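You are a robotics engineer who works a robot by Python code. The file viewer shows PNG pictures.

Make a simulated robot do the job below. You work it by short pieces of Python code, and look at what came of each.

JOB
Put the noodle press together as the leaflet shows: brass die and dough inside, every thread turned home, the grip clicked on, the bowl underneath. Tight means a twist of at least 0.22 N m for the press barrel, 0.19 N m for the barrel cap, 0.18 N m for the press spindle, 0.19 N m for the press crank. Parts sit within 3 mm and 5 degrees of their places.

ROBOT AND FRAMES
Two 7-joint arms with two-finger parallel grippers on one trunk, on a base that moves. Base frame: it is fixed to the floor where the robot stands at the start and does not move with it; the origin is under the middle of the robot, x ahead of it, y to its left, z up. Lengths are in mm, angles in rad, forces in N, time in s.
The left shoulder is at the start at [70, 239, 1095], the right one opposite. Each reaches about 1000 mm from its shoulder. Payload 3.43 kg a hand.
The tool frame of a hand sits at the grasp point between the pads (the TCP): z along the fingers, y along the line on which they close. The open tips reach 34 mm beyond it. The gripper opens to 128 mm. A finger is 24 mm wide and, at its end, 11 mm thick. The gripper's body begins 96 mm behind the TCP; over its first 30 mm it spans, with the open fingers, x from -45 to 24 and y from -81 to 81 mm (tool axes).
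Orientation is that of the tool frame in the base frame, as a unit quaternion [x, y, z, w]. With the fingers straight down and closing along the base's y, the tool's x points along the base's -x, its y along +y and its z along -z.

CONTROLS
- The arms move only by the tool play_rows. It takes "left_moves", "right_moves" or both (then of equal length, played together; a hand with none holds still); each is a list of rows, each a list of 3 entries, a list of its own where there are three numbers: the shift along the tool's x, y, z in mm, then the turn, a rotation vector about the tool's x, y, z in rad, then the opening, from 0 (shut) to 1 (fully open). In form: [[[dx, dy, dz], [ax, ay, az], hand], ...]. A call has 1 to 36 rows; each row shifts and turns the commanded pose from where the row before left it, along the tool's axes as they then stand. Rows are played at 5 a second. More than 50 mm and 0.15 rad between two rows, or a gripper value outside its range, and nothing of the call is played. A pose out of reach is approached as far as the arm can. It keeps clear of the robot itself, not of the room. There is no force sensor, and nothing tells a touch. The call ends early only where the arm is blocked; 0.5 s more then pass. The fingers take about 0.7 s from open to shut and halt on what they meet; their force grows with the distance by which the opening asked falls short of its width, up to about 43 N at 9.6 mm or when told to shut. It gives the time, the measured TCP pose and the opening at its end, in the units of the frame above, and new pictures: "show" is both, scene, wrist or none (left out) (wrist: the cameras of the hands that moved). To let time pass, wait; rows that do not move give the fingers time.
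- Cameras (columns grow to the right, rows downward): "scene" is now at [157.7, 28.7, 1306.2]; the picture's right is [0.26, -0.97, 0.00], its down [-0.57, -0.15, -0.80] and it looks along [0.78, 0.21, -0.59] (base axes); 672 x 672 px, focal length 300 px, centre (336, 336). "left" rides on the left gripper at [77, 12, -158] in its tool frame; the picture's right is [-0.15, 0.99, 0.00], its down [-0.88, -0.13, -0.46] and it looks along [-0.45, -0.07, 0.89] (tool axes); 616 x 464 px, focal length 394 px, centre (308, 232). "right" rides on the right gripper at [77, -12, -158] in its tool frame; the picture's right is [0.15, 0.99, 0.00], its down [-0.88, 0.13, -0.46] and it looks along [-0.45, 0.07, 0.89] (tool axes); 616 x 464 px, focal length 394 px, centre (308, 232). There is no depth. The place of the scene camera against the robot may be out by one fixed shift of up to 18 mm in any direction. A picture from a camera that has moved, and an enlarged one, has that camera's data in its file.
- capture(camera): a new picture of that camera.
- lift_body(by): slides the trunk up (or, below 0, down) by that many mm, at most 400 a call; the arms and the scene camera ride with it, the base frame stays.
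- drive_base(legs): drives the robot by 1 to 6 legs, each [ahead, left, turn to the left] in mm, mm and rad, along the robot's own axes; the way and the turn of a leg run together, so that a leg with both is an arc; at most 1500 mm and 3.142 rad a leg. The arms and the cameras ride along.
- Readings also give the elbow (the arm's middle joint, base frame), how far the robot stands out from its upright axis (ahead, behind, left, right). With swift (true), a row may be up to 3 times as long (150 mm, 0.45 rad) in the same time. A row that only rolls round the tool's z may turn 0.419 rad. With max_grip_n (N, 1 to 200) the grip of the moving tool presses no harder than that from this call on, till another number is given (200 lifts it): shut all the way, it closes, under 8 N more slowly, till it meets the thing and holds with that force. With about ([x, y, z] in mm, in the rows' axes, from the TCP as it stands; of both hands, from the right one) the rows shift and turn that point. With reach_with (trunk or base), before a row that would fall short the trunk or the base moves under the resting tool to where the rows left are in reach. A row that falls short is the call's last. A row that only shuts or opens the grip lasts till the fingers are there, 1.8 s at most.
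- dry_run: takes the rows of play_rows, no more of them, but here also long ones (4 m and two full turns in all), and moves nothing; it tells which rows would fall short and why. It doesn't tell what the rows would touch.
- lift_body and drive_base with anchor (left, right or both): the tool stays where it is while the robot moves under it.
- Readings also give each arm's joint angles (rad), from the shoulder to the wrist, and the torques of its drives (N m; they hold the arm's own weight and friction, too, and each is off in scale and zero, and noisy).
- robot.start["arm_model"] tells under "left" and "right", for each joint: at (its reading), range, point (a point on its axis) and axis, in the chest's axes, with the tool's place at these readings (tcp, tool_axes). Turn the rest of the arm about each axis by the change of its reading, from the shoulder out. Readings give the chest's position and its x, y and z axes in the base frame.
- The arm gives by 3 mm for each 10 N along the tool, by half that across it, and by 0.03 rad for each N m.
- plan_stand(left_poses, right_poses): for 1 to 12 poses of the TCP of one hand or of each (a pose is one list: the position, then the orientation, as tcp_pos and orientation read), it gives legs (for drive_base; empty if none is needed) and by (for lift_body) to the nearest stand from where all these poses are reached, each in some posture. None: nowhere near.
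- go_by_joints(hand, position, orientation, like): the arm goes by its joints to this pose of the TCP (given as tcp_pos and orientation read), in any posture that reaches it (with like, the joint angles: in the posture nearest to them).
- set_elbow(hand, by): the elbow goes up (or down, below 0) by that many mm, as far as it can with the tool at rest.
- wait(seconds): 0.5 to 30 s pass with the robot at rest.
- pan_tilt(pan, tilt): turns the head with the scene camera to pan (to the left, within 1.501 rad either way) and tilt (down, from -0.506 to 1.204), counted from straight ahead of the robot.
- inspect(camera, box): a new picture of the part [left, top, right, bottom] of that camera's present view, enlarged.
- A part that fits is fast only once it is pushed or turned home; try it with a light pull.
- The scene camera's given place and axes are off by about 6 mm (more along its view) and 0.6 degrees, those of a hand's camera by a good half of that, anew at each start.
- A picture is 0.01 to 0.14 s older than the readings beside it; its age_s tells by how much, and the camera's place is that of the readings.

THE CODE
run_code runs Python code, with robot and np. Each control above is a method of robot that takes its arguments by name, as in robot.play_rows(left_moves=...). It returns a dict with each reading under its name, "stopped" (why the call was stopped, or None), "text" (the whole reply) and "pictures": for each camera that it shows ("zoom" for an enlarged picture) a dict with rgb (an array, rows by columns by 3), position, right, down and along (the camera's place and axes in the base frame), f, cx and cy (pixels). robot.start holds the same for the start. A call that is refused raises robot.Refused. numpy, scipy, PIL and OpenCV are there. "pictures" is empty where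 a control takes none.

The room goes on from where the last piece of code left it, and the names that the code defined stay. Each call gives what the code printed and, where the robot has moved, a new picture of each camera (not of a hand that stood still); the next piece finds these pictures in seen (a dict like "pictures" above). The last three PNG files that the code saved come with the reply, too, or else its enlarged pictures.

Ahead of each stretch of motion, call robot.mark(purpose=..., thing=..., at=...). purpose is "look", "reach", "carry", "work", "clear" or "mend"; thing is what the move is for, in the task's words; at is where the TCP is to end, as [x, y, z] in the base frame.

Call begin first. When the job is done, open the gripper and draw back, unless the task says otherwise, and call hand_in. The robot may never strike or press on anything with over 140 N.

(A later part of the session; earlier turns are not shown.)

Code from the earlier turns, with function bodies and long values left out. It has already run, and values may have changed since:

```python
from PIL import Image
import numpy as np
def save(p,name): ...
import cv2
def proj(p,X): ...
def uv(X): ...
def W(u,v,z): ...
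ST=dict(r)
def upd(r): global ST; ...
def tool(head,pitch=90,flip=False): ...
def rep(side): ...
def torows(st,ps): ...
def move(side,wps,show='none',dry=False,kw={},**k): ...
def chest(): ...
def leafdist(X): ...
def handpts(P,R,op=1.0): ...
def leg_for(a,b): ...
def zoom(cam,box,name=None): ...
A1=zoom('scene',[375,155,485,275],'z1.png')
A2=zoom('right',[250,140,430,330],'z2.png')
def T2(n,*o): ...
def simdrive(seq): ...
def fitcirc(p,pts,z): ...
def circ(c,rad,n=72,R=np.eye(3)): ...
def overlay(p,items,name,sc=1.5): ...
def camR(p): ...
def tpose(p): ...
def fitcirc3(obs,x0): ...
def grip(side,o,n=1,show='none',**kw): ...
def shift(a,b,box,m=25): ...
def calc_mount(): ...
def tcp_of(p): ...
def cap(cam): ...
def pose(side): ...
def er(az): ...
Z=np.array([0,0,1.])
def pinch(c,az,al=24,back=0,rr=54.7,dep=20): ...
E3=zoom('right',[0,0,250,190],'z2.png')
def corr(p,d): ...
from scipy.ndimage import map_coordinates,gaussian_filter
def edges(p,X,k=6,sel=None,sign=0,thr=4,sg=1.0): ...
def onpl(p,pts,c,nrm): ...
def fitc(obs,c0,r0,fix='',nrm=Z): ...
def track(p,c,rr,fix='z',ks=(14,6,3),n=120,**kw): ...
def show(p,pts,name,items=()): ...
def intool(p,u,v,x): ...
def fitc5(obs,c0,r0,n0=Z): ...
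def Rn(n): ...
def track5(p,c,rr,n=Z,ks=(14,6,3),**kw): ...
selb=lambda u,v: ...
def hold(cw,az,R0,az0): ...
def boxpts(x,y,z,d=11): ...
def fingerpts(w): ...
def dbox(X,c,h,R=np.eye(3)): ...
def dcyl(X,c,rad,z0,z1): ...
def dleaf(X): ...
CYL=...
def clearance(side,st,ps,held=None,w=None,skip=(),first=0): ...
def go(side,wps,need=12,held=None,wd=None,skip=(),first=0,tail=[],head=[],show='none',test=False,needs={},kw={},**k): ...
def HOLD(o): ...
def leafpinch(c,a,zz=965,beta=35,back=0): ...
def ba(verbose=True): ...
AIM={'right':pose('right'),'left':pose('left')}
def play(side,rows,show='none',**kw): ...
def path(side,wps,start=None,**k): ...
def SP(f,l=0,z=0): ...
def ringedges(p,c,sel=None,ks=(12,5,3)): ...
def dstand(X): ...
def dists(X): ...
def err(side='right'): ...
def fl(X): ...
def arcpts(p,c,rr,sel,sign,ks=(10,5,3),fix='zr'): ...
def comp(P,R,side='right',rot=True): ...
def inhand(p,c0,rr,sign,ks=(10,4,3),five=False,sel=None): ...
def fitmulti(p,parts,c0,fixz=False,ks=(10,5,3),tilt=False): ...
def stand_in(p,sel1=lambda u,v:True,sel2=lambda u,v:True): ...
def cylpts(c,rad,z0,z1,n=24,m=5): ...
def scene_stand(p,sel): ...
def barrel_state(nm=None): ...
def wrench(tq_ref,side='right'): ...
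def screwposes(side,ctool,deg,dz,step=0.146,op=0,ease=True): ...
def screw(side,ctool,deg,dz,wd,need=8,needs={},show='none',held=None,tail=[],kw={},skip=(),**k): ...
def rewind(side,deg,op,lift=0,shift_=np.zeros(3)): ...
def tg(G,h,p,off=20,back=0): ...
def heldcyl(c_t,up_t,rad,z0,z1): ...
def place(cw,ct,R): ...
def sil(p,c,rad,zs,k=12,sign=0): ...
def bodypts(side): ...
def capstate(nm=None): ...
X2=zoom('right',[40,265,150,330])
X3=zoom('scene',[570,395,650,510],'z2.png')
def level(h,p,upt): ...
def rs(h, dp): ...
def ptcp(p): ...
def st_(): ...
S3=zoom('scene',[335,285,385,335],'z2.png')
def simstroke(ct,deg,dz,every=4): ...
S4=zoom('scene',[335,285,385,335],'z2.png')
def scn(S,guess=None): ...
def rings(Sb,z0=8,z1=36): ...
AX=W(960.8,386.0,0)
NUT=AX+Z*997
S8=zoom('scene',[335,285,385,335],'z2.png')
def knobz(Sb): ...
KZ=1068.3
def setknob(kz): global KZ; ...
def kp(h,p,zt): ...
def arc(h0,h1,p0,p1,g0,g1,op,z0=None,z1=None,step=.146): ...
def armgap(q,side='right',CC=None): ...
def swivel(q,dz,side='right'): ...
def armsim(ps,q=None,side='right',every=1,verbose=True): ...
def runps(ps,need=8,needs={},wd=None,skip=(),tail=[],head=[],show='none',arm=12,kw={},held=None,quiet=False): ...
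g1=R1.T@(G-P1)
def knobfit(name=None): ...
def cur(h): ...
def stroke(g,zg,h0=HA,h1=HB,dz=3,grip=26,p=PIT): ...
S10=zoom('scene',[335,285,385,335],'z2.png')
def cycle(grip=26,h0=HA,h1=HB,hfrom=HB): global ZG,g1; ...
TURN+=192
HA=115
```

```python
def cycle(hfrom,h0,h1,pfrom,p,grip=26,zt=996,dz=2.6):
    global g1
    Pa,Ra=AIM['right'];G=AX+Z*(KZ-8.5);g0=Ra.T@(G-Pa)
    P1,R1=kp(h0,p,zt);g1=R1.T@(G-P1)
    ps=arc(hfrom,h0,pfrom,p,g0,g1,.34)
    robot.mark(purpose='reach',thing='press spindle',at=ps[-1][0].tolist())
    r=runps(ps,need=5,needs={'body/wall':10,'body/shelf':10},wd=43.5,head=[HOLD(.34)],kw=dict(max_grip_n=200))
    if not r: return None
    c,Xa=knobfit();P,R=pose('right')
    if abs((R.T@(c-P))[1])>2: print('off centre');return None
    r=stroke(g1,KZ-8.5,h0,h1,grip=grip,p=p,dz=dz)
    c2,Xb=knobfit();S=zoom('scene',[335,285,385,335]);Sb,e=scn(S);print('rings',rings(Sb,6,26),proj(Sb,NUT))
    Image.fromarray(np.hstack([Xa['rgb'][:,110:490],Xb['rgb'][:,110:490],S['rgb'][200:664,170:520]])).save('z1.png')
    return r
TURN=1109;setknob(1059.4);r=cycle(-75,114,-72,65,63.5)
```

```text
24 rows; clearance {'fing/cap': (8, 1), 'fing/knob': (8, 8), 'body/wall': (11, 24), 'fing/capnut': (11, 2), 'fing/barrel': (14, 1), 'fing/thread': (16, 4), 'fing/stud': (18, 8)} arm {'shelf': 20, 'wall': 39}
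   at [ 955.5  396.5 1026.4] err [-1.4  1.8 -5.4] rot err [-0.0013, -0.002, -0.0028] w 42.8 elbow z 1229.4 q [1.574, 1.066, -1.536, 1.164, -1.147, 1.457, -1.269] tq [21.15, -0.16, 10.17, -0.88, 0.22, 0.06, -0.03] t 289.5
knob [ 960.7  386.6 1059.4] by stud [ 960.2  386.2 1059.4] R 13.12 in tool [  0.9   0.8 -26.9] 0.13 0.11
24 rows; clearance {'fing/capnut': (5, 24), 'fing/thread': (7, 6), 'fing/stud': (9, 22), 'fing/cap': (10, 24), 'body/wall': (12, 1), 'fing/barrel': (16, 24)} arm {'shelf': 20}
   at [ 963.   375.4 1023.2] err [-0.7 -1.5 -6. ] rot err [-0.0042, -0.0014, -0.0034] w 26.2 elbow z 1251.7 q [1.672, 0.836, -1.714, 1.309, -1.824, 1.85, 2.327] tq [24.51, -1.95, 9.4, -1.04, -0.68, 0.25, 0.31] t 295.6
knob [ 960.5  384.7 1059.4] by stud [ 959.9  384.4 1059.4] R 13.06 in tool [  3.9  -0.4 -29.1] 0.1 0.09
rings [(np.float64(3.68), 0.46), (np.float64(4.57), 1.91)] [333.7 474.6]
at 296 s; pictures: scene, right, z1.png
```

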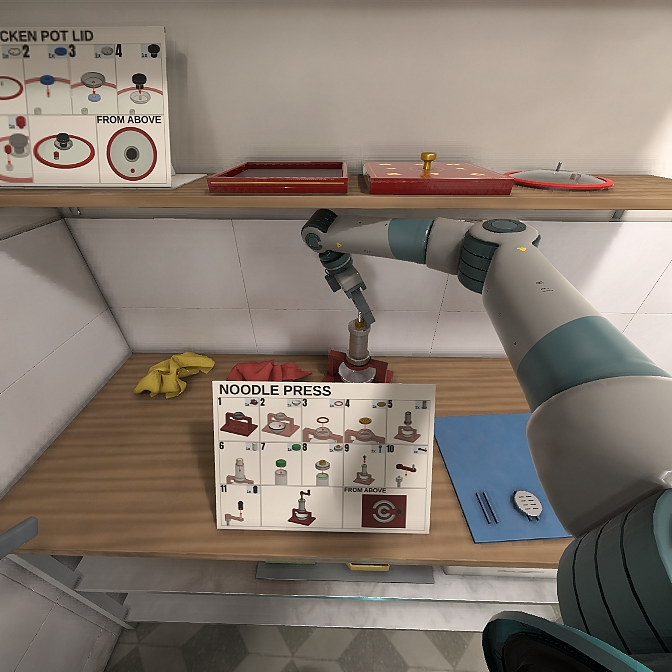

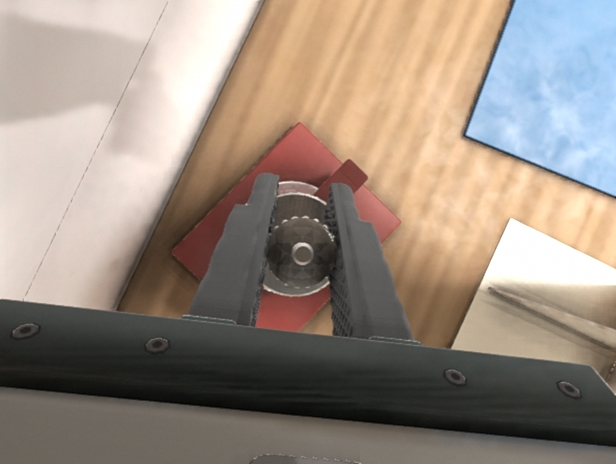

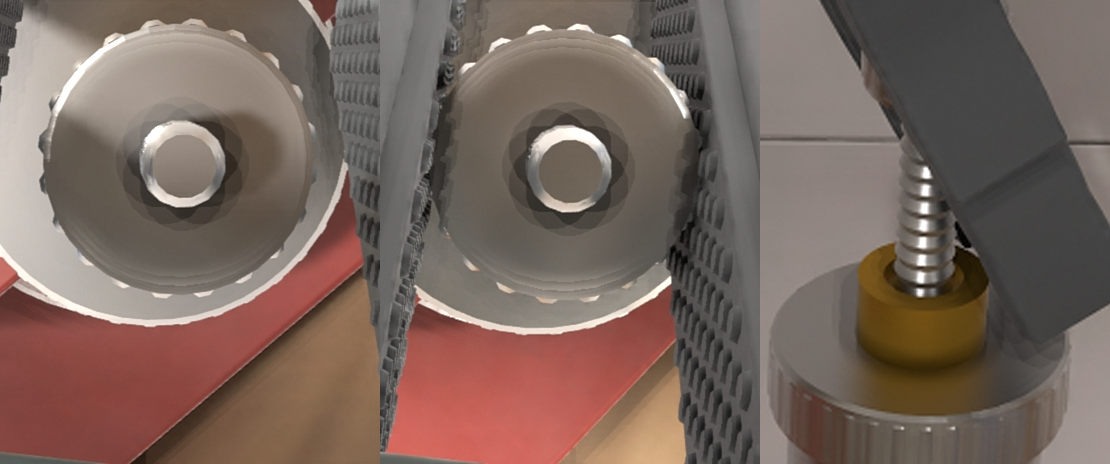

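```python
TURN+=186;setknob(KZ-2.07)
AIM['right']=(AIM['right'][0]+W(-.7,0,-4.5),AIM['right'][1])
r=cycle(-72,112,-72,63.5,63,zt=993.5,dz=1.5)
```

```text
23 rows; clearance {'fing/cap': (6, 1), 'fing/knob': (7, 1), 'fing/capnut': (11, 2), 'fing/barrel': (12, 1), 'body/wall': (13, 23), 'fing/thread': (15, 1), 'fing/stud': (17, 1)} arm {'shelf': 21}
   at [ 956.   397.1 1029.2] err [-1.1  1.9 -0.1] rot err [0.001, -0.0019, -0.0079] w 43.1 elbow z 1233.6 q [1.602, 1.077, -1.58, 1.187, -1.124, 1.421, -1.229] tq [21.49, -0.81, 9.39, -1.28, 0.35, -0.08, 0.0] t 301.2
knob [ 959.4  386.  1057.3] by stud [ 959.2  386.2 1057.3] R 13.29 in tool [ -1.4  -0.9 -22.8] 0.07 0.09
23 rows; clearance {'fing/capnut': (5, 23), 'fing/thread': (7, 6), 'fing/cap': (9, 23), 'fing/stud': (9, 19), 'body/wall': (14, 1), 'fing/barrel': (15, 23)} arm {'shelf': 16}
   at [ 963.7  373.3 1027.1] err [-0.2 -3.2 -0.6] rot err [-0.0059, -0.0039, 0.0051] w 25.9 elbow z 1248.9 q [1.656, 0.838, -1.695, 1.314, -1.848, 1.857, 2.318] tq [24.83, -3.04, 10.88, -2.53, -0.74, -0.34, 0.44] t 307.1
knob [ 960.4  384.4 1057.3] by stud [ 959.8  384.1 1057.3] R 13.17 in tool [ -0.3  -0.4 -24.6] 0.06 0.1
rings [(np.float64(3.85), -0.83), (np.float64(4.49), 0.1)] [331.7 494.7]
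at 307 s; pictures: scene, right, z1.png
```

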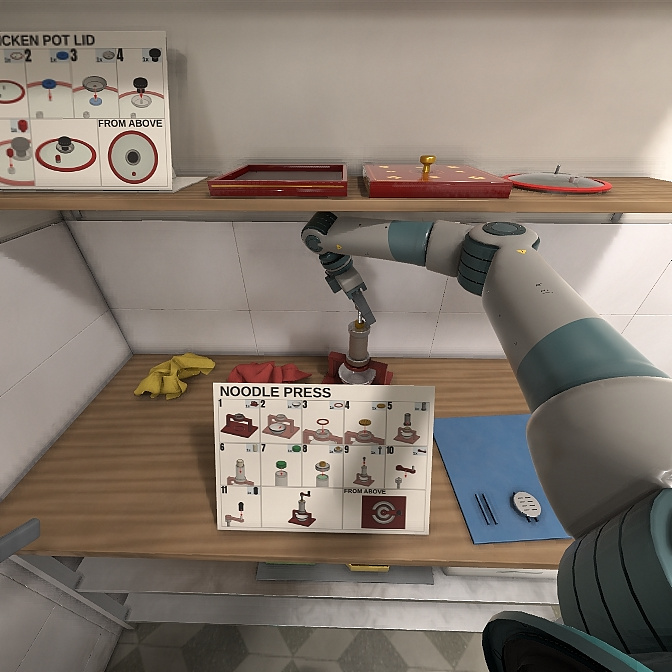

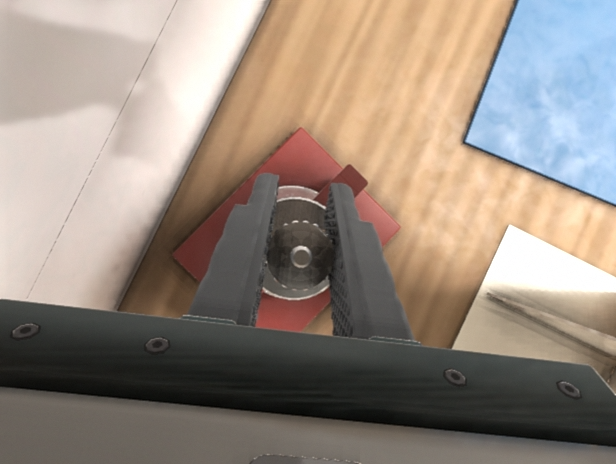

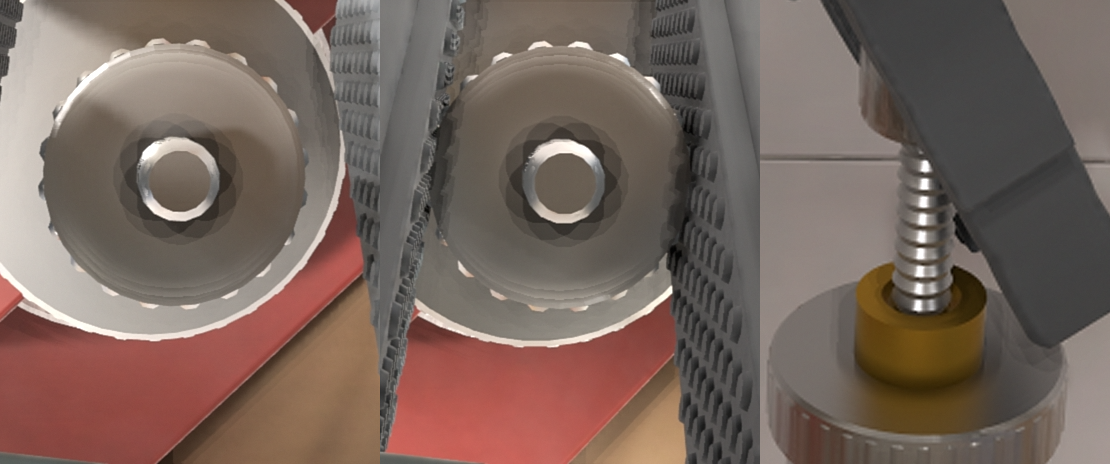

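```python
def teeth(X,c,rad=13.55,sel=None):
    a=np.radians(np.arange(0,360,.5));g=X['rgb'].astype(float).mean(2)
    pr=np.mean([map_coordinates(g,(proj(X,c+np.c_[np.cos(a),np.sin(a),0*a]*(rad+d))-.5).T[::-1],order=1) for d in(-.1,0,.1,.2)],0)
    pr=pr-gaussian_filter(pr,20,mode='wrap');out={}
    for n in(18,20,22,24):
        z=(pr*np.exp(-1j*n*a)).sum();out[n]=(round(abs(z)/len(a),1),round(float(np.degrees(-np.angle(z)/n)),1))
    return out
def knobbot(S):
    Sb,e=scn(S);vw=knobz(Sb);sd=np.cross(vw,Z);return Sb,vw,sd
c,Xa=knobfit();print(teeth(Xa,c-Z*1.5))
Sa=zoom('scene',[335,285,385,335]);Sb,vw,sd=knobbot(Sa)
overlay(Sb,[circ(NUT,13)]+[circ(NUT+Z*z,13.6) for z in(40,43,46)],'z2.png')
G=AX+Z*(KZ-8.5-1.5);Pa,Ra=AIM['right'];g=Ra.T@(G-Pa)
ps=[(G-tool(h,63,True)@g,tool(h,63,True),0) for h in(-75,-78,-80)]
robot.mark(purpose='work',thing='press spindle',at=ps[-1][0].tolist())
r=runps(ps,wd=26,skip=('knob',),need=4,head=[HOLD(0)],kw=dict(max_grip_n=38))
c,Xb=knobfit();print(teeth(Xb,c-Z*1.5))
Image.fromarray(np.hstack([Xa['rgb'][:,110:490],Xb['rgb'][:,110:490]])).save('z1.png')
```

```text
knob [ 960.4  384.4 1057.3] by stud [ 959.8  384.1 1057.3] R 13.17 in tool [ -0.3  -0.4 -24.6] 0.06 0.1
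{18: (np.float64(9.0), -2.7), 20: (np.float64(15.4), 8.9), 22: (np.float64(7.3), 2.3), 24: (np.float64(1.5), -5.9)}
3 rows; clearance {'fing/capnut': (4, 3), 'fing/thread': (7, 1), 'fing/cap': (9, 1), 'fing/stud': (9, 2), 'fing/barrel': (15, 1)} arm {'shelf': 19}
   at [ 962.3  373.2 1027.7] err [-0.2 -3.   0. ] rot err [-0.0088, -0.0036, 0.0055] w 26.1 elbow z 1261.4 q [1.696, 0.805, -1.778, 1.243, -1.765, 1.855, 2.423] tq [26.79, -4.02, 9.9, -3.23, -0.79, -0.7, 0.38] t 308.3
knob [ 960.5  384.8 1057.3] by stud [ 959.8  384.5 1057.3] R 13.22 in tool [ -0.6  -0.3 -24.1] 0.1 0.1
{18: (np.float64(8.7), 9.7), 20: (np.float64(16.6), 1.1), 22: (np.float64(8.4), -5.6), 24: (np.float64(2.2), 1.5)}
at 308 s; pictures: scene, right, z2.png, z1.png
```

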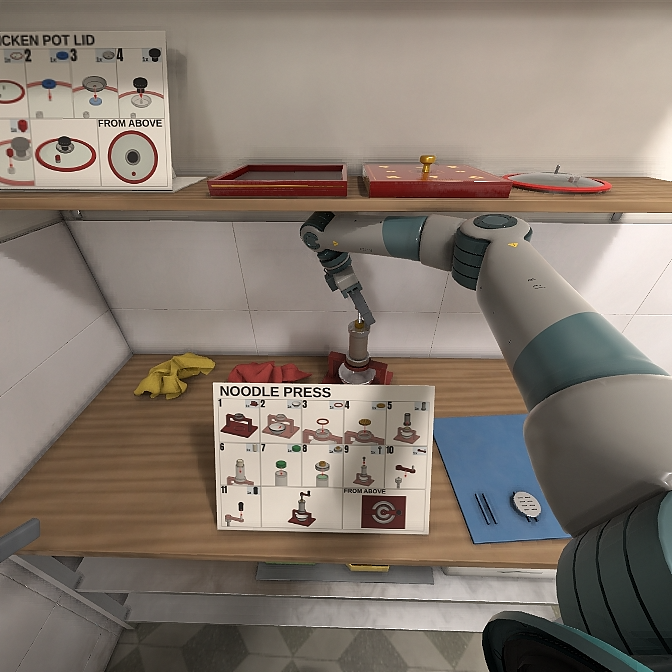

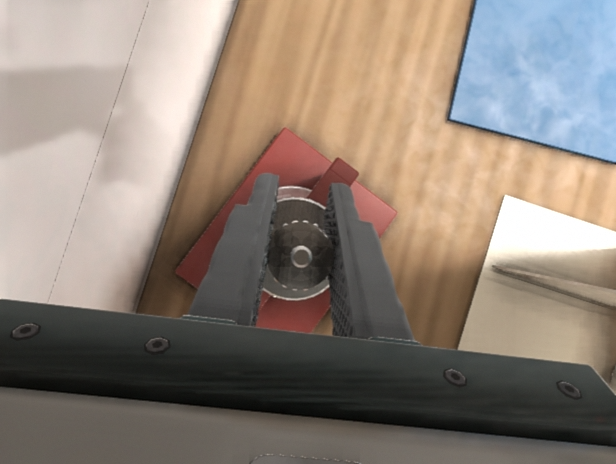

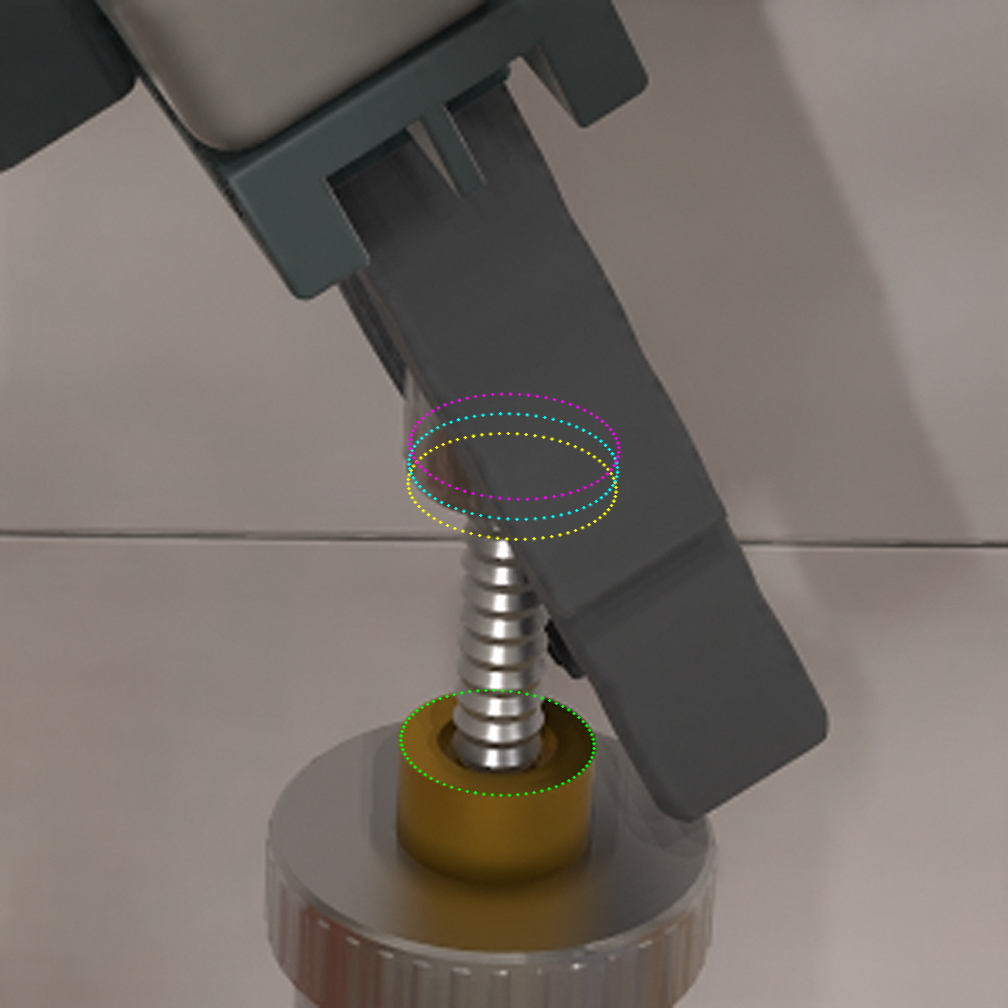

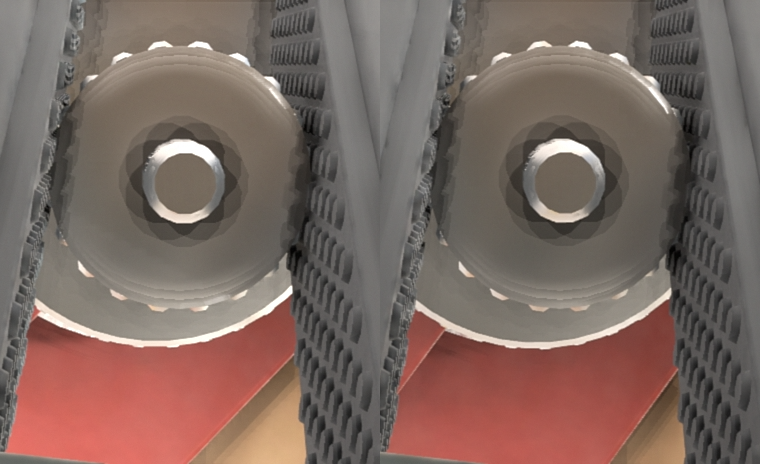

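```python
TURN+=184+8;setknob(1055.5)
Pa,Ra=AIM['right'];G=AX+Z*(KZ-8.5);g0=Ra.T@(G-Pa)
P1,R1=kp(40,63,993);g1=R1.T@(G-P1)
ps=arc(-80,40,63,63,g0,g1,.34)
robot.mark(purpose='reach',thing='press spindle',at=ps[-1][0].tolist())
r=runps(ps,need=5,wd=43.5,head=[HOLD(.34)],kw=dict(max_grip_n=200))
c,Xa=knobfit();print(teeth(Xa,c-Z*1.5)[20]);TQ0=np.array(ST['right_joint torques']);print('err',uv(err()))
S=zoom('scene',[335,285,385,335],'z2.png');Sb,e=scn(S);print('rings',rings(Sb,6,26),proj(Sb,NUT))
overlay(Sb,[circ(NUT,13)]+[circ(NUT+Z*z,13.6) for z in(40,43,46)],'z2.png')
```

```text
16 rows; clearance {'fing/knob': (8, 15), 'fing/cap': (9, 1), 'fing/capnut': (12, 16), 'fing/barrel': (15, 1), 'fing/thread': (16, 15), 'fing/stud': (18, 1)} arm {'shelf': 12}
NOT PLAYED ['arm/shelf']
knob [ 960.4  385.2 1055.5] by stud [ 960.4  384.9 1055.5] R 12.99 in tool [ -1.8  -0.3 -22.7] 0.13 0.1
(np.float64(6.2), 0.6)
err [-0.2 -3.   0. ]
rings [(np.float64(3.16), -0.89), (np.float64(4.57), -0.77)] [329.4 492.6]
at 308 s; pictures: scene, z2.png
```

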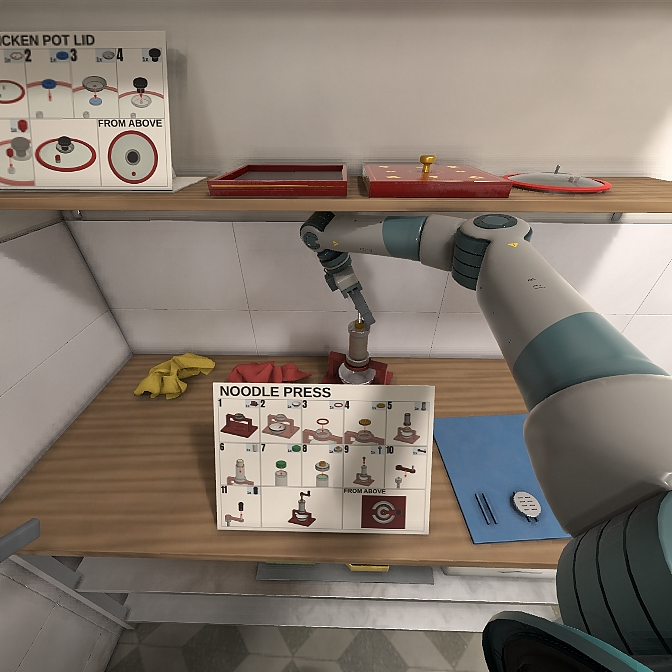

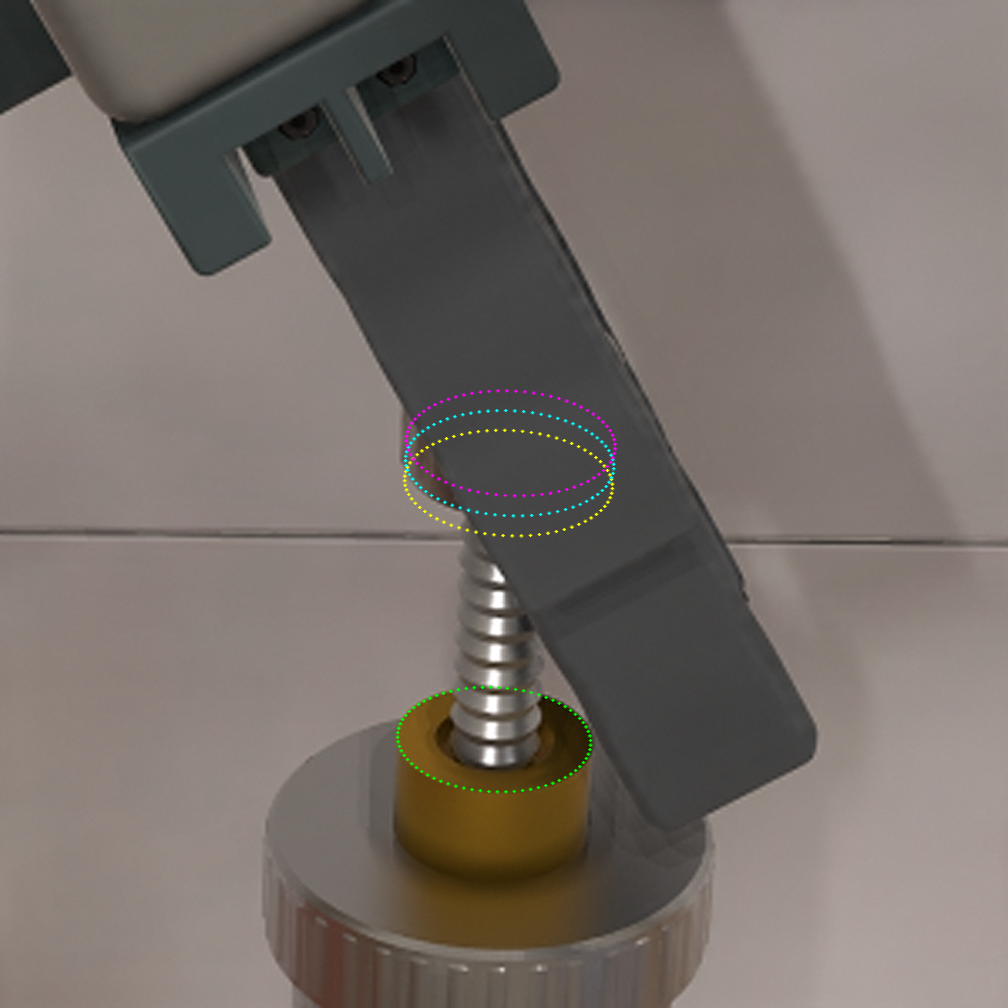

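```python
P1,R1=kp(40,59,994);g1=R1.T@(G-P1)
ps=arc(-80,40,63,59,g0,g1,.34)
robot.mark(purpose='reach',thing='press spindle',at=ps[-1][0].tolist())
r=runps(ps,need=5,wd=43.5,head=[HOLD(.34)],kw=dict(max_grip_n=200))
if r:
    c,Xa=knobfit();print(teeth(Xa,c-Z*1.5)[20]);TQ0=np.array(ST['right_joint torques']);print('err',uv(err()))
    S=zoom('scene',[335,285,385,335],'z2.png')
```

```text
16 rows; clearance {'fing/knob': (8, 15), 'fing/cap': (9, 1), 'fing/capnut': (12, 1), 'fing/barrel': (15, 1), 'fing/thread': (16, 16), 'fing/stud': (18, 1)} arm {'shelf': 12}
NOT PLAYED ['arm/shelf']
at 308 s; pictures: scene
```

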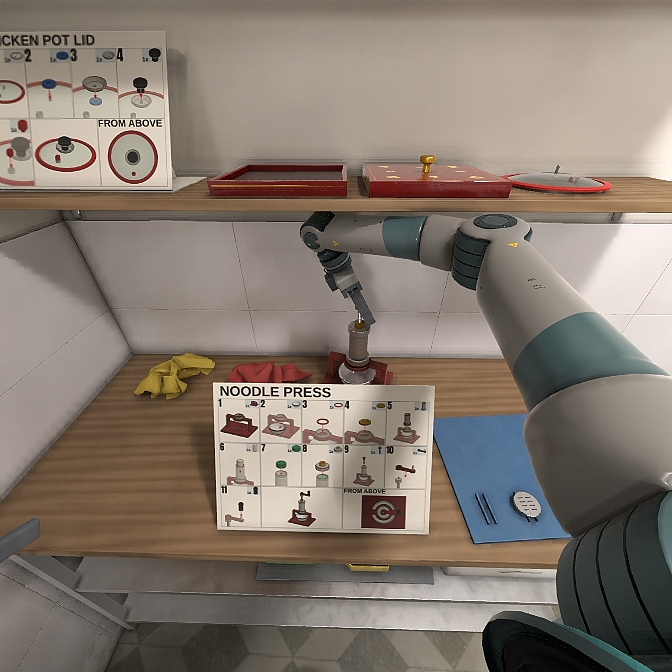

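```python
armsim(ps,every=1);print({n:round(d) for n,d in armgap(ST['right_joint angles'])[0].items() if d<80})
qs=swivel(ST['right_joint angles'],-25);print(qs.round(2).tolist());armsim(ps,qs,every=3)
```

```text
0 [1.7, 0.8, -1.78, 1.25, -1.78, 1.83, 2.36] e0.000 elb [ 747.  202. 1262.] wr [ 937.  480. 1238.] {'shelf': 12}
1 [1.71, 0.83, -1.79, 1.32, -1.81, 1.79, 2.27] e0.000 elb [ 745.  191. 1264.] wr [ 924.  476. 1238.] {'shelf': 13}
2 [1.72, 0.86, -1.8, 1.38, -1.84, 1.75, 2.17] e0.000 elb [ 744.  179. 1265.] wr [ 912.  471. 1238.] {'shelf': 15}
3 [1.73, 0.89, -1.8, 1.44, -1.88, 1.71, 2.08] e0.000 elb [ 742.  167. 1266.] wr [ 900.  464. 1237.] {'shelf': 18}
4 [1.73, 0.92, -1.81, 1.5, -1.91, 1.66, 1.98] e0.000 elb [ 739.  154. 1267.] wr [ 889.  456. 1237.] {'shelf': 20}
5 [1.74, 0.95, -1.82, 1.56, -1.94, 1.61, 1.87] e0.000 elb [ 736.  141. 1267.] wr [ 879.  446. 1236.] {'shelf': 23}
6 [1.75, 0.98, -1.82, 1.6, -1.97, 1.56, 1.76] e0.000 elb [ 732.  127. 1267.] wr [ 870.  434. 1236.] {'shelf': 26}
7 [1.75, 1.01, -1.82, 1.65, -1.99, 1.5, 1.65] e0.000 elb [ 728.  113. 1266.] wr [ 863.  422. 1235.] {'shelf': 27}
8 [1.76, 1.05, -1.82, 1.68, -2.0, 1.43, 1.53] e0.000 elb [ 724.   99. 1265.] wr [ 858.  408. 1234.] {'shelf': 28}
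9 [1.76, 1.08, -1.82, 1.71, -2.01, 1.37, 1.4] e0.000 elb [ 719.   85. 1263.] wr [ 854.  393. 1234.] {'shelf': 29}
10 [1.76, 1.12, -1.82, 1.73, -2.0, 1.29, 1.26] e0.000 elb [ 713.   72. 1261.] wr [ 853.  378. 1233.] {'shelf': 29}
11 [1.76, 1.15, -1.82, 1.74, -1.98, 1.22, 1.11] e0.000 elb [ 708.   59. 1259.] wr [ 854.  363. 1233.] {'shelf': 30}
12 [1.76, 1.18, -1.82, 1.74, -1.94, 1.15, 0.95] e0.000 elb [ 703.   49. 1257.] wr [ 858.  348. 1232.] {'shelf': 32}
13 [1.76, 1.2, -1.81, 1.73, -1.88, 1.09, 0.77] e0.000 elb [ 698.   40. 1255.] wr [ 863.  334. 1232.] {'shelf': 33}
14 [1.75, 1.22, -1.81, 1.71, -1.8, 1.03, 0.58] e0.000 elb [ 695.   33. 1253.] wr [ 871.  321. 1232.] {'shelf': 35}
15 [1.75, 1.23, -1.8, 1.69, -1.76, 1.01, 0.47] e0.000 elb [ 693.   31. 1252.] wr [ 876.  315. 1232.] {'shelf': 36}
{'shelf': 11}
[1.6, 0.81, -1.6, 1.24, -1.87, 1.93, 2.4]
0 [1.61, 0.81, -1.61, 1.25, -1.88, 1.91, 2.34] e0.000 elb [ 748.  200. 1238.] wr [ 937.  480. 1238.] {'shelf': 28}
3 [1.63, 0.9, -1.64, 1.44, -1.96, 1.79, 2.05] e0.000 elb [ 743.  165. 1242.] wr [ 900.  464. 1237.] {'shelf': 27}
6 [1.64, 0.99, -1.65, 1.6, -2.03, 1.63, 1.73] e0.000 elb [ 733.  125. 1243.] wr [ 870.  434. 1236.] {'shelf': 27}
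9 [1.64, 1.09, -1.66, 1.71, -2.05, 1.43, 1.37] e0.000 elb [ 719.   83. 1241.] wr [ 854.  393. 1234.] {'shelf': 29}
12 [1.64, 1.18, -1.65, 1.74, -1.97, 1.21, 0.93] e0.000 elb [ 703.   48. 1238.] wr [ 858.  348. 1232.] {'shelf': 32}
15 [1.63, 1.23, -1.64, 1.69, -1.79, 1.06, 0.46] e0.000 elb [ 694.   30. 1236.] wr [ 876.  315. 1232.] {'shelf': 36}
at 308 s; pictures: none, as the robot has not moved
```

```python
robot.mark(purpose='reach',thing='press spindle',at=ps[-1][0].tolist())
r=runps(ps,need=5,wd=43.5,head=[HOLD(.34)],kw=dict(max_grip_n=200),arm=11)
if r:
    c,Xa=knobfit();print(teeth(Xa,c-Z*1.5)[20]);TQ0=np.array(ST['right_joint torques']);print('err',uv(err()))
    S=zoom('scene',[335,285,385,335],'z2.png');save(Xa,'z1.png')
```

```text
16 rows; clearance {'fing/knob': (8, 15), 'fing/cap': (9, 1), 'fing/capnut': (12, 1), 'fing/barrel': (15, 1), 'fing/thread': (16, 16), 'fing/stud': (18, 1)} arm {'shelf': 12}
   at [ 971.2  393.  1028.7] err [ 2.3  0.2 -0.6] rot err [-0.0032, -0.0036, -0.0054] w 43.9 elbow z 1253.3 q [1.799, 1.23, -1.845, 1.71, -1.758, 1.011, 0.494] tq [16.5, -4.68, 10.89, -0.61, -0.42, -0.53, 0.08] t 312.5
knob [ 961.9  386.4 1055.5] by stud [ 961.5  386.3 1055.5] R 13.11 in tool [ -0.3  -0.8 -21.6] 0.13 0.1
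(np.float64(2.1), -2.0)
err [ 2.3  0.2 -0.6]
at 313 s; pictures: scene, right, z2.png, z1.png
```

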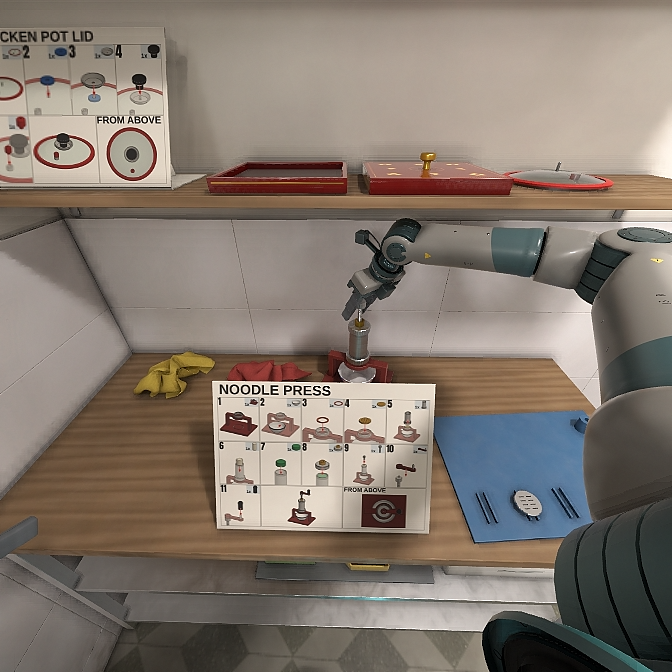

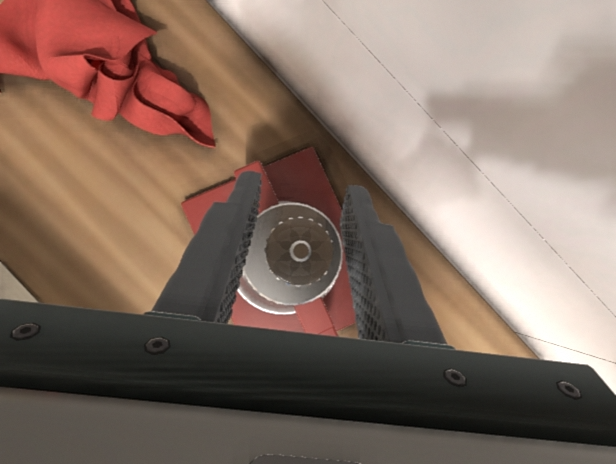

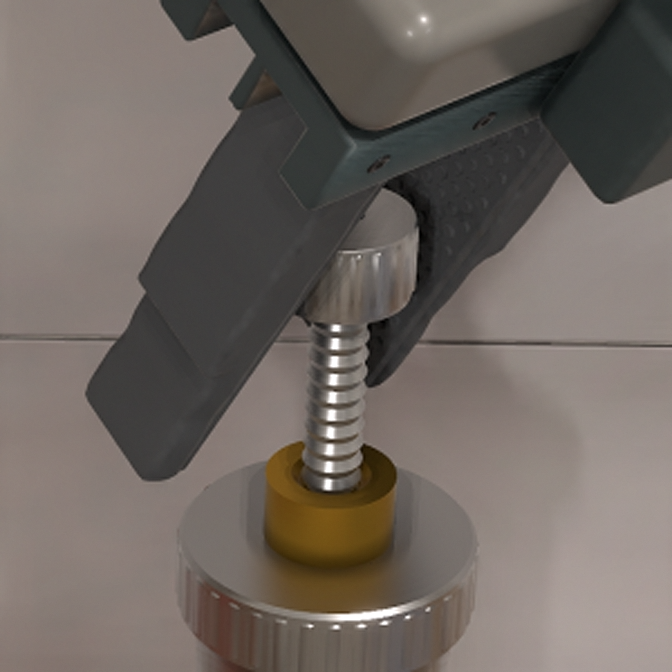

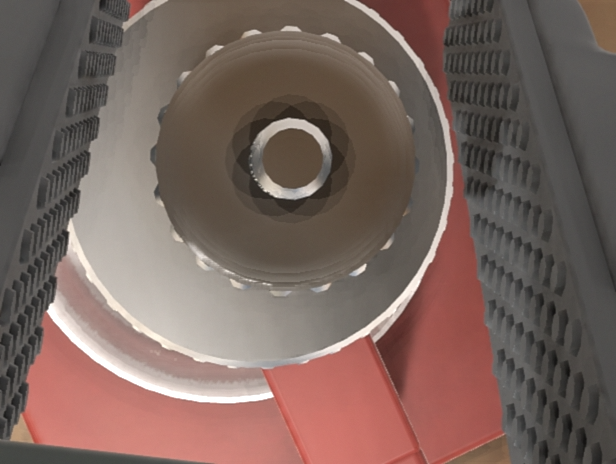

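```python
Xp=Xa;PIT=59;ZG=KZ-8.5
def more(h0,h1,grip,close=False):
    global ZG,Xp
    dz=(h0-h1)/360*2;ps=arc(h0,h1,PIT,PIT,g1,g1,0,z0=ZG,z1=ZG-dz,step=.12);ZG-=dz
    robot.mark(purpose='work',thing='press spindle',at=ps[-1][0].tolist())
    r=runps(ps,wd=26,skip=('knob',),need=4,head=[HOLD(0)] if close else [],kw=dict(max_grip_n=grip))
    c,Xb=knobfit();wrench(TQ0)
    S=zoom('scene',[335,285,385,335]);Sb,e=scn(S);print('rings',rings(Sb,6,26),proj(Sb,NUT))
    Image.fromarray(np.hstack([Xp['rgb'][:,110:490],Xb['rgb'][:,110:490],S['rgb'][200:664,170:520]])).save('z1.png');Xp=Xb
Sb,e=scn(S);print('rings',rings(Sb,6,26))
more(40,-5,32,True)
```

```text
rings [(np.float64(4.28), 1.29), (np.float64(4.17), -0.69)]
8 rows; clearance {'fing/capnut': (7, 8), 'fing/thread': (7, 3), 'fing/stud': (9, 1), 'fing/cap': (11, 8), 'fing/barrel': (17, 8)} arm {'shelf': 30}
   at [ 972.6  385.2 1027.4] err [ 1.2  0.2 -1.6] rot err [-0.0022, -0.0058, 0.002] w 26.2 elbow z 1262.7 q [1.784, 1.087, -1.85, 1.744, -2.035, 1.37, 1.445] tq [17.99, -3.46, 8.73, -2.06, -0.06, 0.2, 0.22] t 315.5
knob [ 961.7  386.7 1055.5] by stud [ 961.9  386.7 1055.5] R 13.02 in tool [  0.8  -0.5 -22.4] 0.11 0.09
   hand exerts F [ 0.8 -2.7 -1.1] M [0.04, 0.44, -0.16]
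rings [(np.float64(3.82), -1.43), (np.float64(3.94), -1.0)] [331.1 484.1]
at 316 s; pictures: scene, right, z1.png
```

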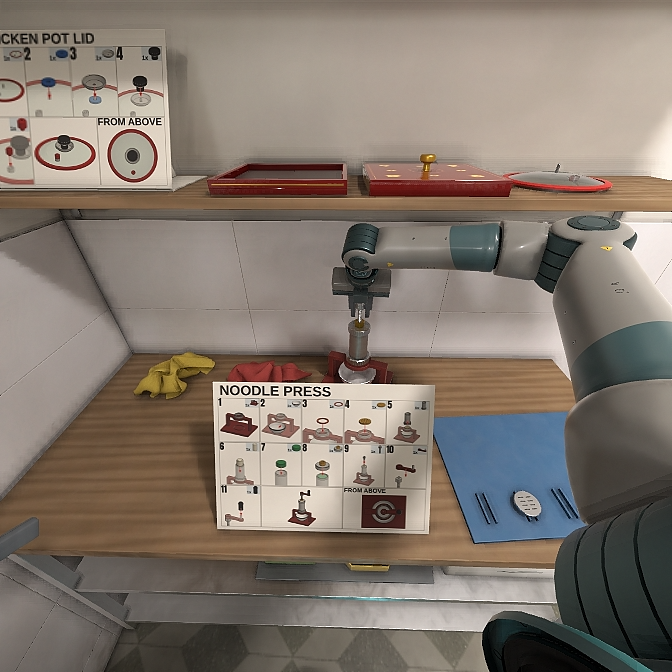

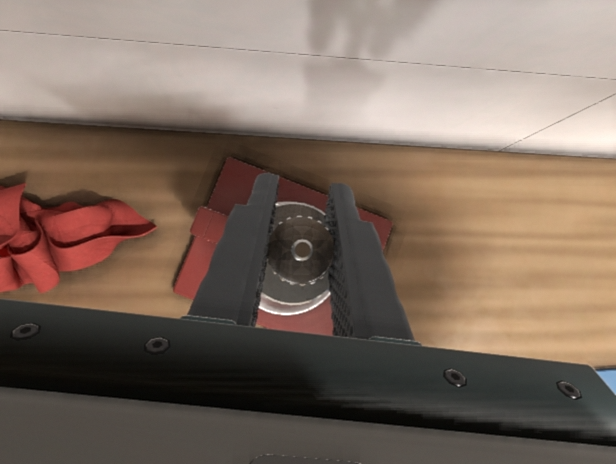

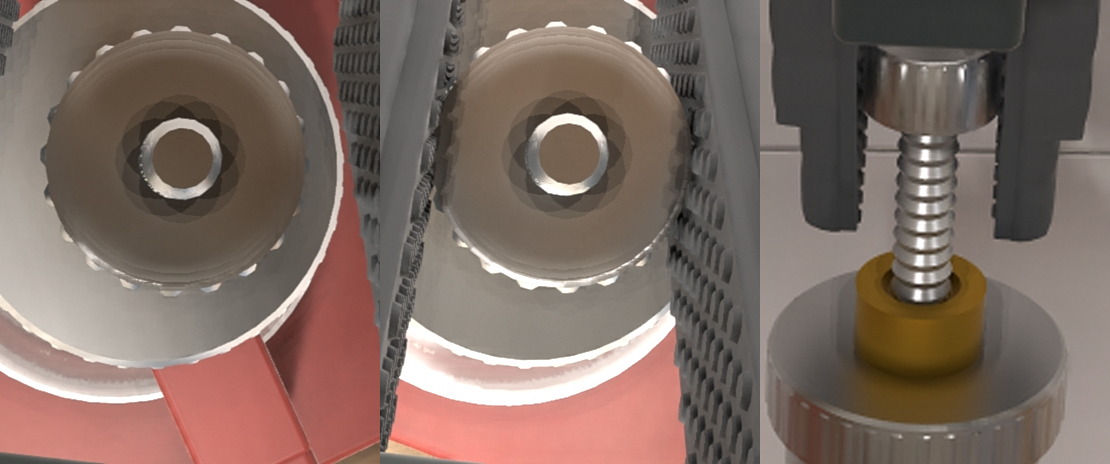

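```python
S11=S;S12=zoom('scene',[335,285,385,335])
def prof(S):
    Sb,e=scn(S);vw=knobz(Sb);sd=np.cross(vw,Z);zs=np.arange(-18,50,.02);g=S['rgb'].astype(float).mean(2)
    pr=np.mean([map_coordinates(g,(proj(Sb,NUT+sd*o-vw*np.sqrt(36-o*o)+np.outer(zs,Z))-.5).T[::-1],order=3) for o in np.linspace(-3,3,13)],0);return zs,pr
def phase(S,z0=4,z1=32):
    zs,pr=prof(S);pr=pr-gaussian_filter(pr,200);m=(zs>z0)&(zs<z1);w=np.hanning(m.sum())
    return round(float(-np.angle((w*pr[m]*np.exp(-2j*np.pi*(zs[m]-18)/4.05)).sum())/2/np.pi*4.05),3)
print([phase(s) for s in(S11,S12)],[phase(s,4,24) for s in(S3,S4,S8,S10,Sa,S11,S12)])
ims=[]
for S in(S11,S12):
    Sb,e=scn(S);c=proj(Sb,NUT);M=np.float32([[3,0,250-3*c[0]],[0,3,750-3*c[1]]]);ims.append(cv2.warpAffine(S['rgb'],M,(500,900),flags=cv2.INTER_CUBIC))
Image.fromarray(np.hstack([ims[0][:,:290],ims[1][:,290:],ims[1][:,:290],ims[0][:,290:]])).save('z1.png')
```

```text
[-0.626, -0.568] [-0.237, -1.927, -1.942, -0.074, -0.561, -0.657, -0.591]
at 316 s; pictures: z1.png
```

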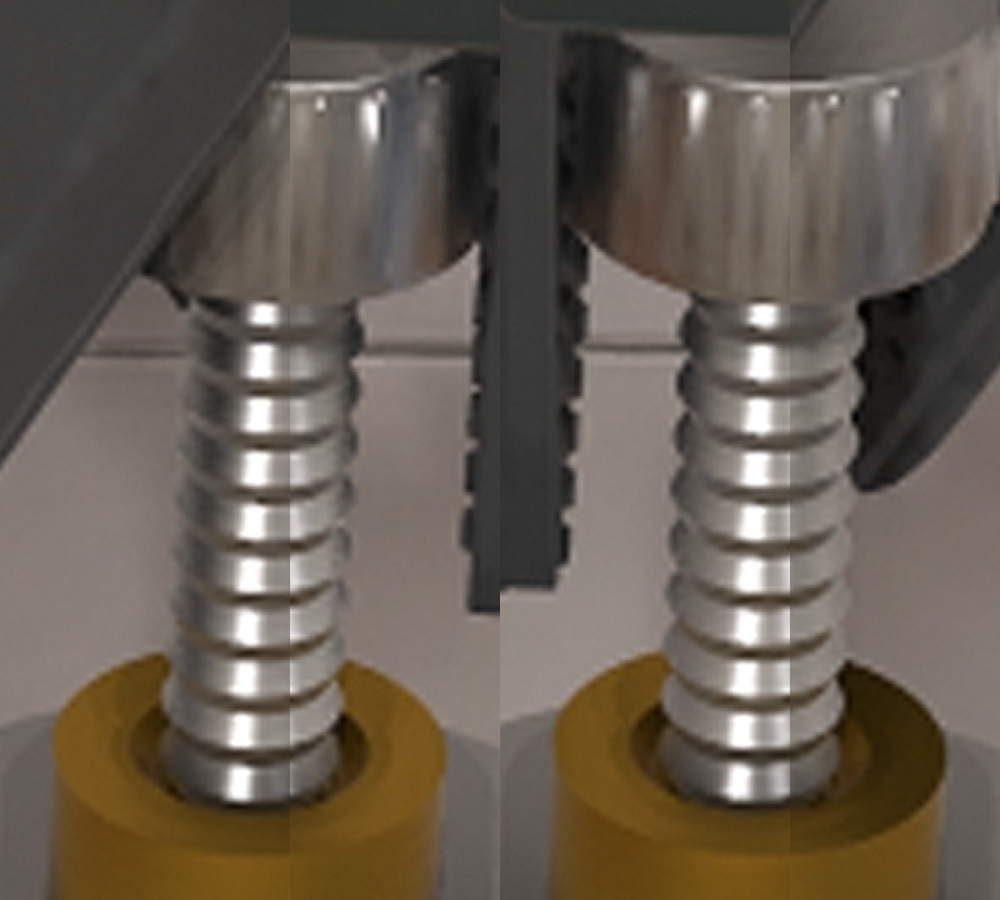

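```python
for n in('X2','X3','E3','A1','A2'):
    p=globals().get(n)
    if isinstance(p,dict): print(n,p['cam'],uv(p['position']),p['rgb'].shape,p['f'],proj(p,W(639,-169,782)),proj(p,W(672,-228,812)),proj(p,W(578,-178,815)))
    else: print(n,type(p))
ims=[cv2.resize(globals()[n]['rgb'],(616,464) if globals()[n]['rgb'].shape[0]==464 else (464,464)) for n in('X2','X3','E3','A1','A2') if isinstance(globals().get(n),dict)]
Image.fromarray(np.hstack(ims[:2])).save('z1.png');Image.fromarray(np.hstack(ims[2:])).save('z2.png')
```

```text
X2 right [ 723.8 -270.  1051.4] (464, 616, 3) 2204.2 [153.4 230.1] [589.9 501. ] [-614.7  620. ]
X3 scene [ 271.   425.2 1435.3] (672, 672, 3) 1755.3 [311.6 504.6] [446.4 382.9] [515.3 627.6]
E3 right [ 636.9 -127.4 1020.7] (464, 616, 3) 961.2 [21.3 47.5] [-284.9  360.8] [-417.8 -493. ]
A1 scene [ 118.2   -1.2 1387.7] (672, 672, 3) 1682.2 [323.  451.3] [481.1 355.6] [366.8 519.7]
A2 right [ 412.7 -178.4 1320.6] (464, 616, 3) 961.2 [261.6 152.6] [165.1 226.9] [244.2  73.4]
at 316 s; pictures: z1.png, z2.png
```

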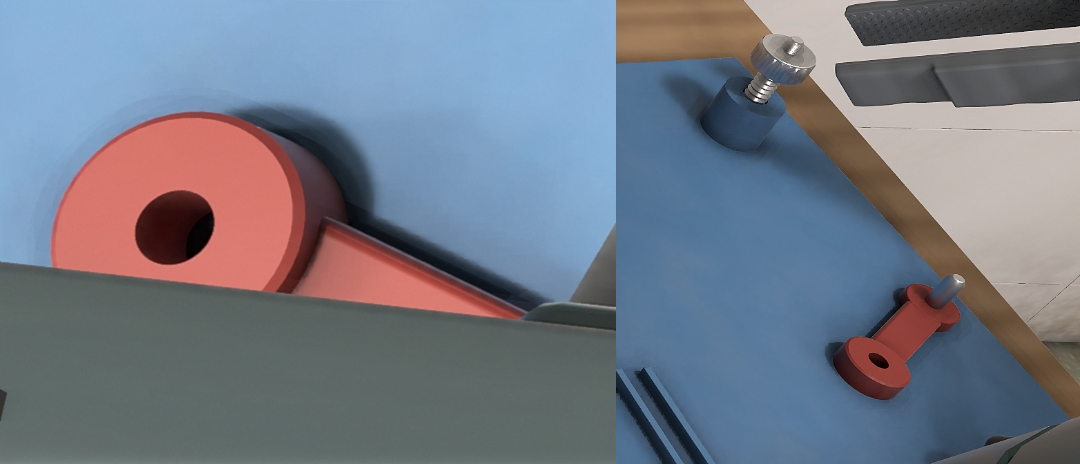

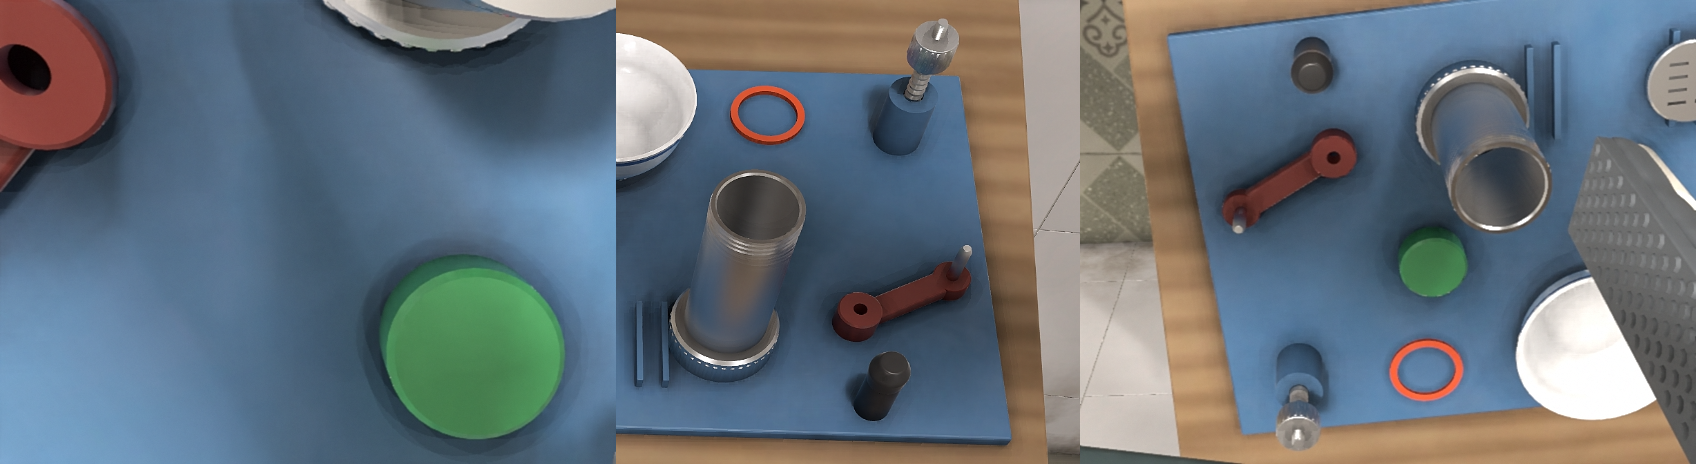

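```python
HUB=T2('hub',(X2,175,227),(E3,27,67))
c,rr,e,_=track(X2,HUB,14.5,sel=lambda u,v:v<255+u*.09,ks=(20,8,4));print(uv(c),rr,e)
k=672/464
PIN=T2('pin',(A2,1238-1080,229),(X3,(958-616)*k,279*k),(A1,(967-616)*k,249*k))
T2('hub2',(A2,1334-1080,157),(X3,(878-616)*k,361*k),(A1,(860-616)*k,309*k))
T2('grip',(A2,1312-1080,71),(A1,(889-616)*k,367*k))
def cp(c,h,p,zt,back=0):
    """hand whose lowest finger corner is at height zt on the upright through c"""
    R=tool(h,p,True);return np.r_[c[:2],zt]-R@np.array([-12,0,34.+back]),R
HC=-60;PC=30
Pg,Rg=cp(HUB,HC,PC,771);Ppre,_=cp(HUB+Z*0,HC,PC,771+22,back=30)
Pa,Ra=AIM['right']
wps=[(Pa+W(-62,5,8),tool(-5,55,True),.36),(W(815,200,1010),tool(-25,42,True),.38),(Ppre+W(-5,45,75),tool(HC+4,PC+2,True),.38),(Ppre,Rg,.38,.6)]
CYL['crank']=(*uv(HUB)[:2],15,768,784)
go('right',wps,need=8,test=True,blend=[40,90,40])
st,ps=path('right',wps,blend=[40,90,40]);q1=armsim(ps,every=2)
```

```text
hub [ 641.7 -169.9  782.5] [0.5 0.5]
[ 641.6 -170.6  782.5] 13.643143722834223 0.016535302208644964
pin [ 663.6 -233.8  820. ] [5.6 4.4 2.6]
hub2 [ 628.8 -175.8  798.5] [5.7 4.9 1.7]
grip [ 574.1 -186.9  816.6] [2.8 2.8]
19 rows; clearance {'fing/knob': (-8, 1), 'fing/thread': (-4, 1), 'fing/capnut': (-1, 1), 'fing/stud': (-1, 1), 'body/leaflet': (1, 10), 'fing/cap': (12, 1), 'fing/grip': (13, 19), 'fing/barrel': (18, 1), 'fing/crank': (32, 19), 'body/shelf': (34, 1), 'fing/mat': (40, 19)}
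right hand would fall short: row 9, 10, 11, 12, 13, 14 (row 9: joint 4 at its end (1 is at the shoulder); short by 32.0 mm and 0.052 rad; another posture of the arm reaches the last pose; with reach_with the robot looks for a place from which the rows are in reach)
NOT PLAYED ['fing/knob', 'fing/thread', 'fing/capnut', 'fing/stud', 'body/leaflet', 'reach']
0 [1.79, 1.09, -1.86, 1.81, -2.06, 1.4, 1.51] e0.000 elb [ 717.   80. 1266.] wr [ 827.  398. 1231.] {'shelf': 31}
2 [1.8, 1.19, -1.89, 2.1, -2.2, 1.55, 1.74] e0.000 elb [ 699.   41. 1260.] wr [ 746.  373. 1218.] {}
4 [1.78, 1.34, -1.93, 2.29, -2.35, 1.68, 1.89] e0.000 elb [ 667.  -12. 1243.] wr [ 697.  321. 1192.] {}
6 [1.74, 1.49, -1.99, 2.44, -2.5, 1.8, 2.02] e0.000 elb [ 627.  -59. 1225.] wr [ 650.  272. 1162.] {}
8 [2.21, 1.62, -2.54, 2.44, -2.59, 1.84, 2.06] e0.101 elb [ 587.  -94. 1204.] wr [ 644.  232. 1133.] {}
10 [2.03, 1.8, -2.48, 2.44, -2.76, 1.88, 2.06] e0.158 elb [ 525. -131. 1169.] wr [ 621.  182. 1086.] {}
12 [-0.32, 1.89, -0.82, 2.44, -2.76, 1.6, 2.87] e0.161 elb [ 613.  -58. 1325.] wr [ 578.  127. 1044.] {}
14 [0.21, 1.82, -1.38, 2.44, -2.76, 1.68, 2.87] e0.126 elb [ 566. -103. 1301.] wr [ 550.   97. 1028.] {}
16 [0.4, 1.77, -1.59, 2.36, -2.76, 1.67, 2.87] e0.140 elb [ 558. -113. 1275.] wr [551.  82. 999.] {}
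18 [0.52, 1.72, -1.74, 2.26, -2.76, 1.64, 2.87] e0.152 elb [ 560. -114. 1252.] wr [561.  68. 967.] {}
at 316 s; pictures: scene
```

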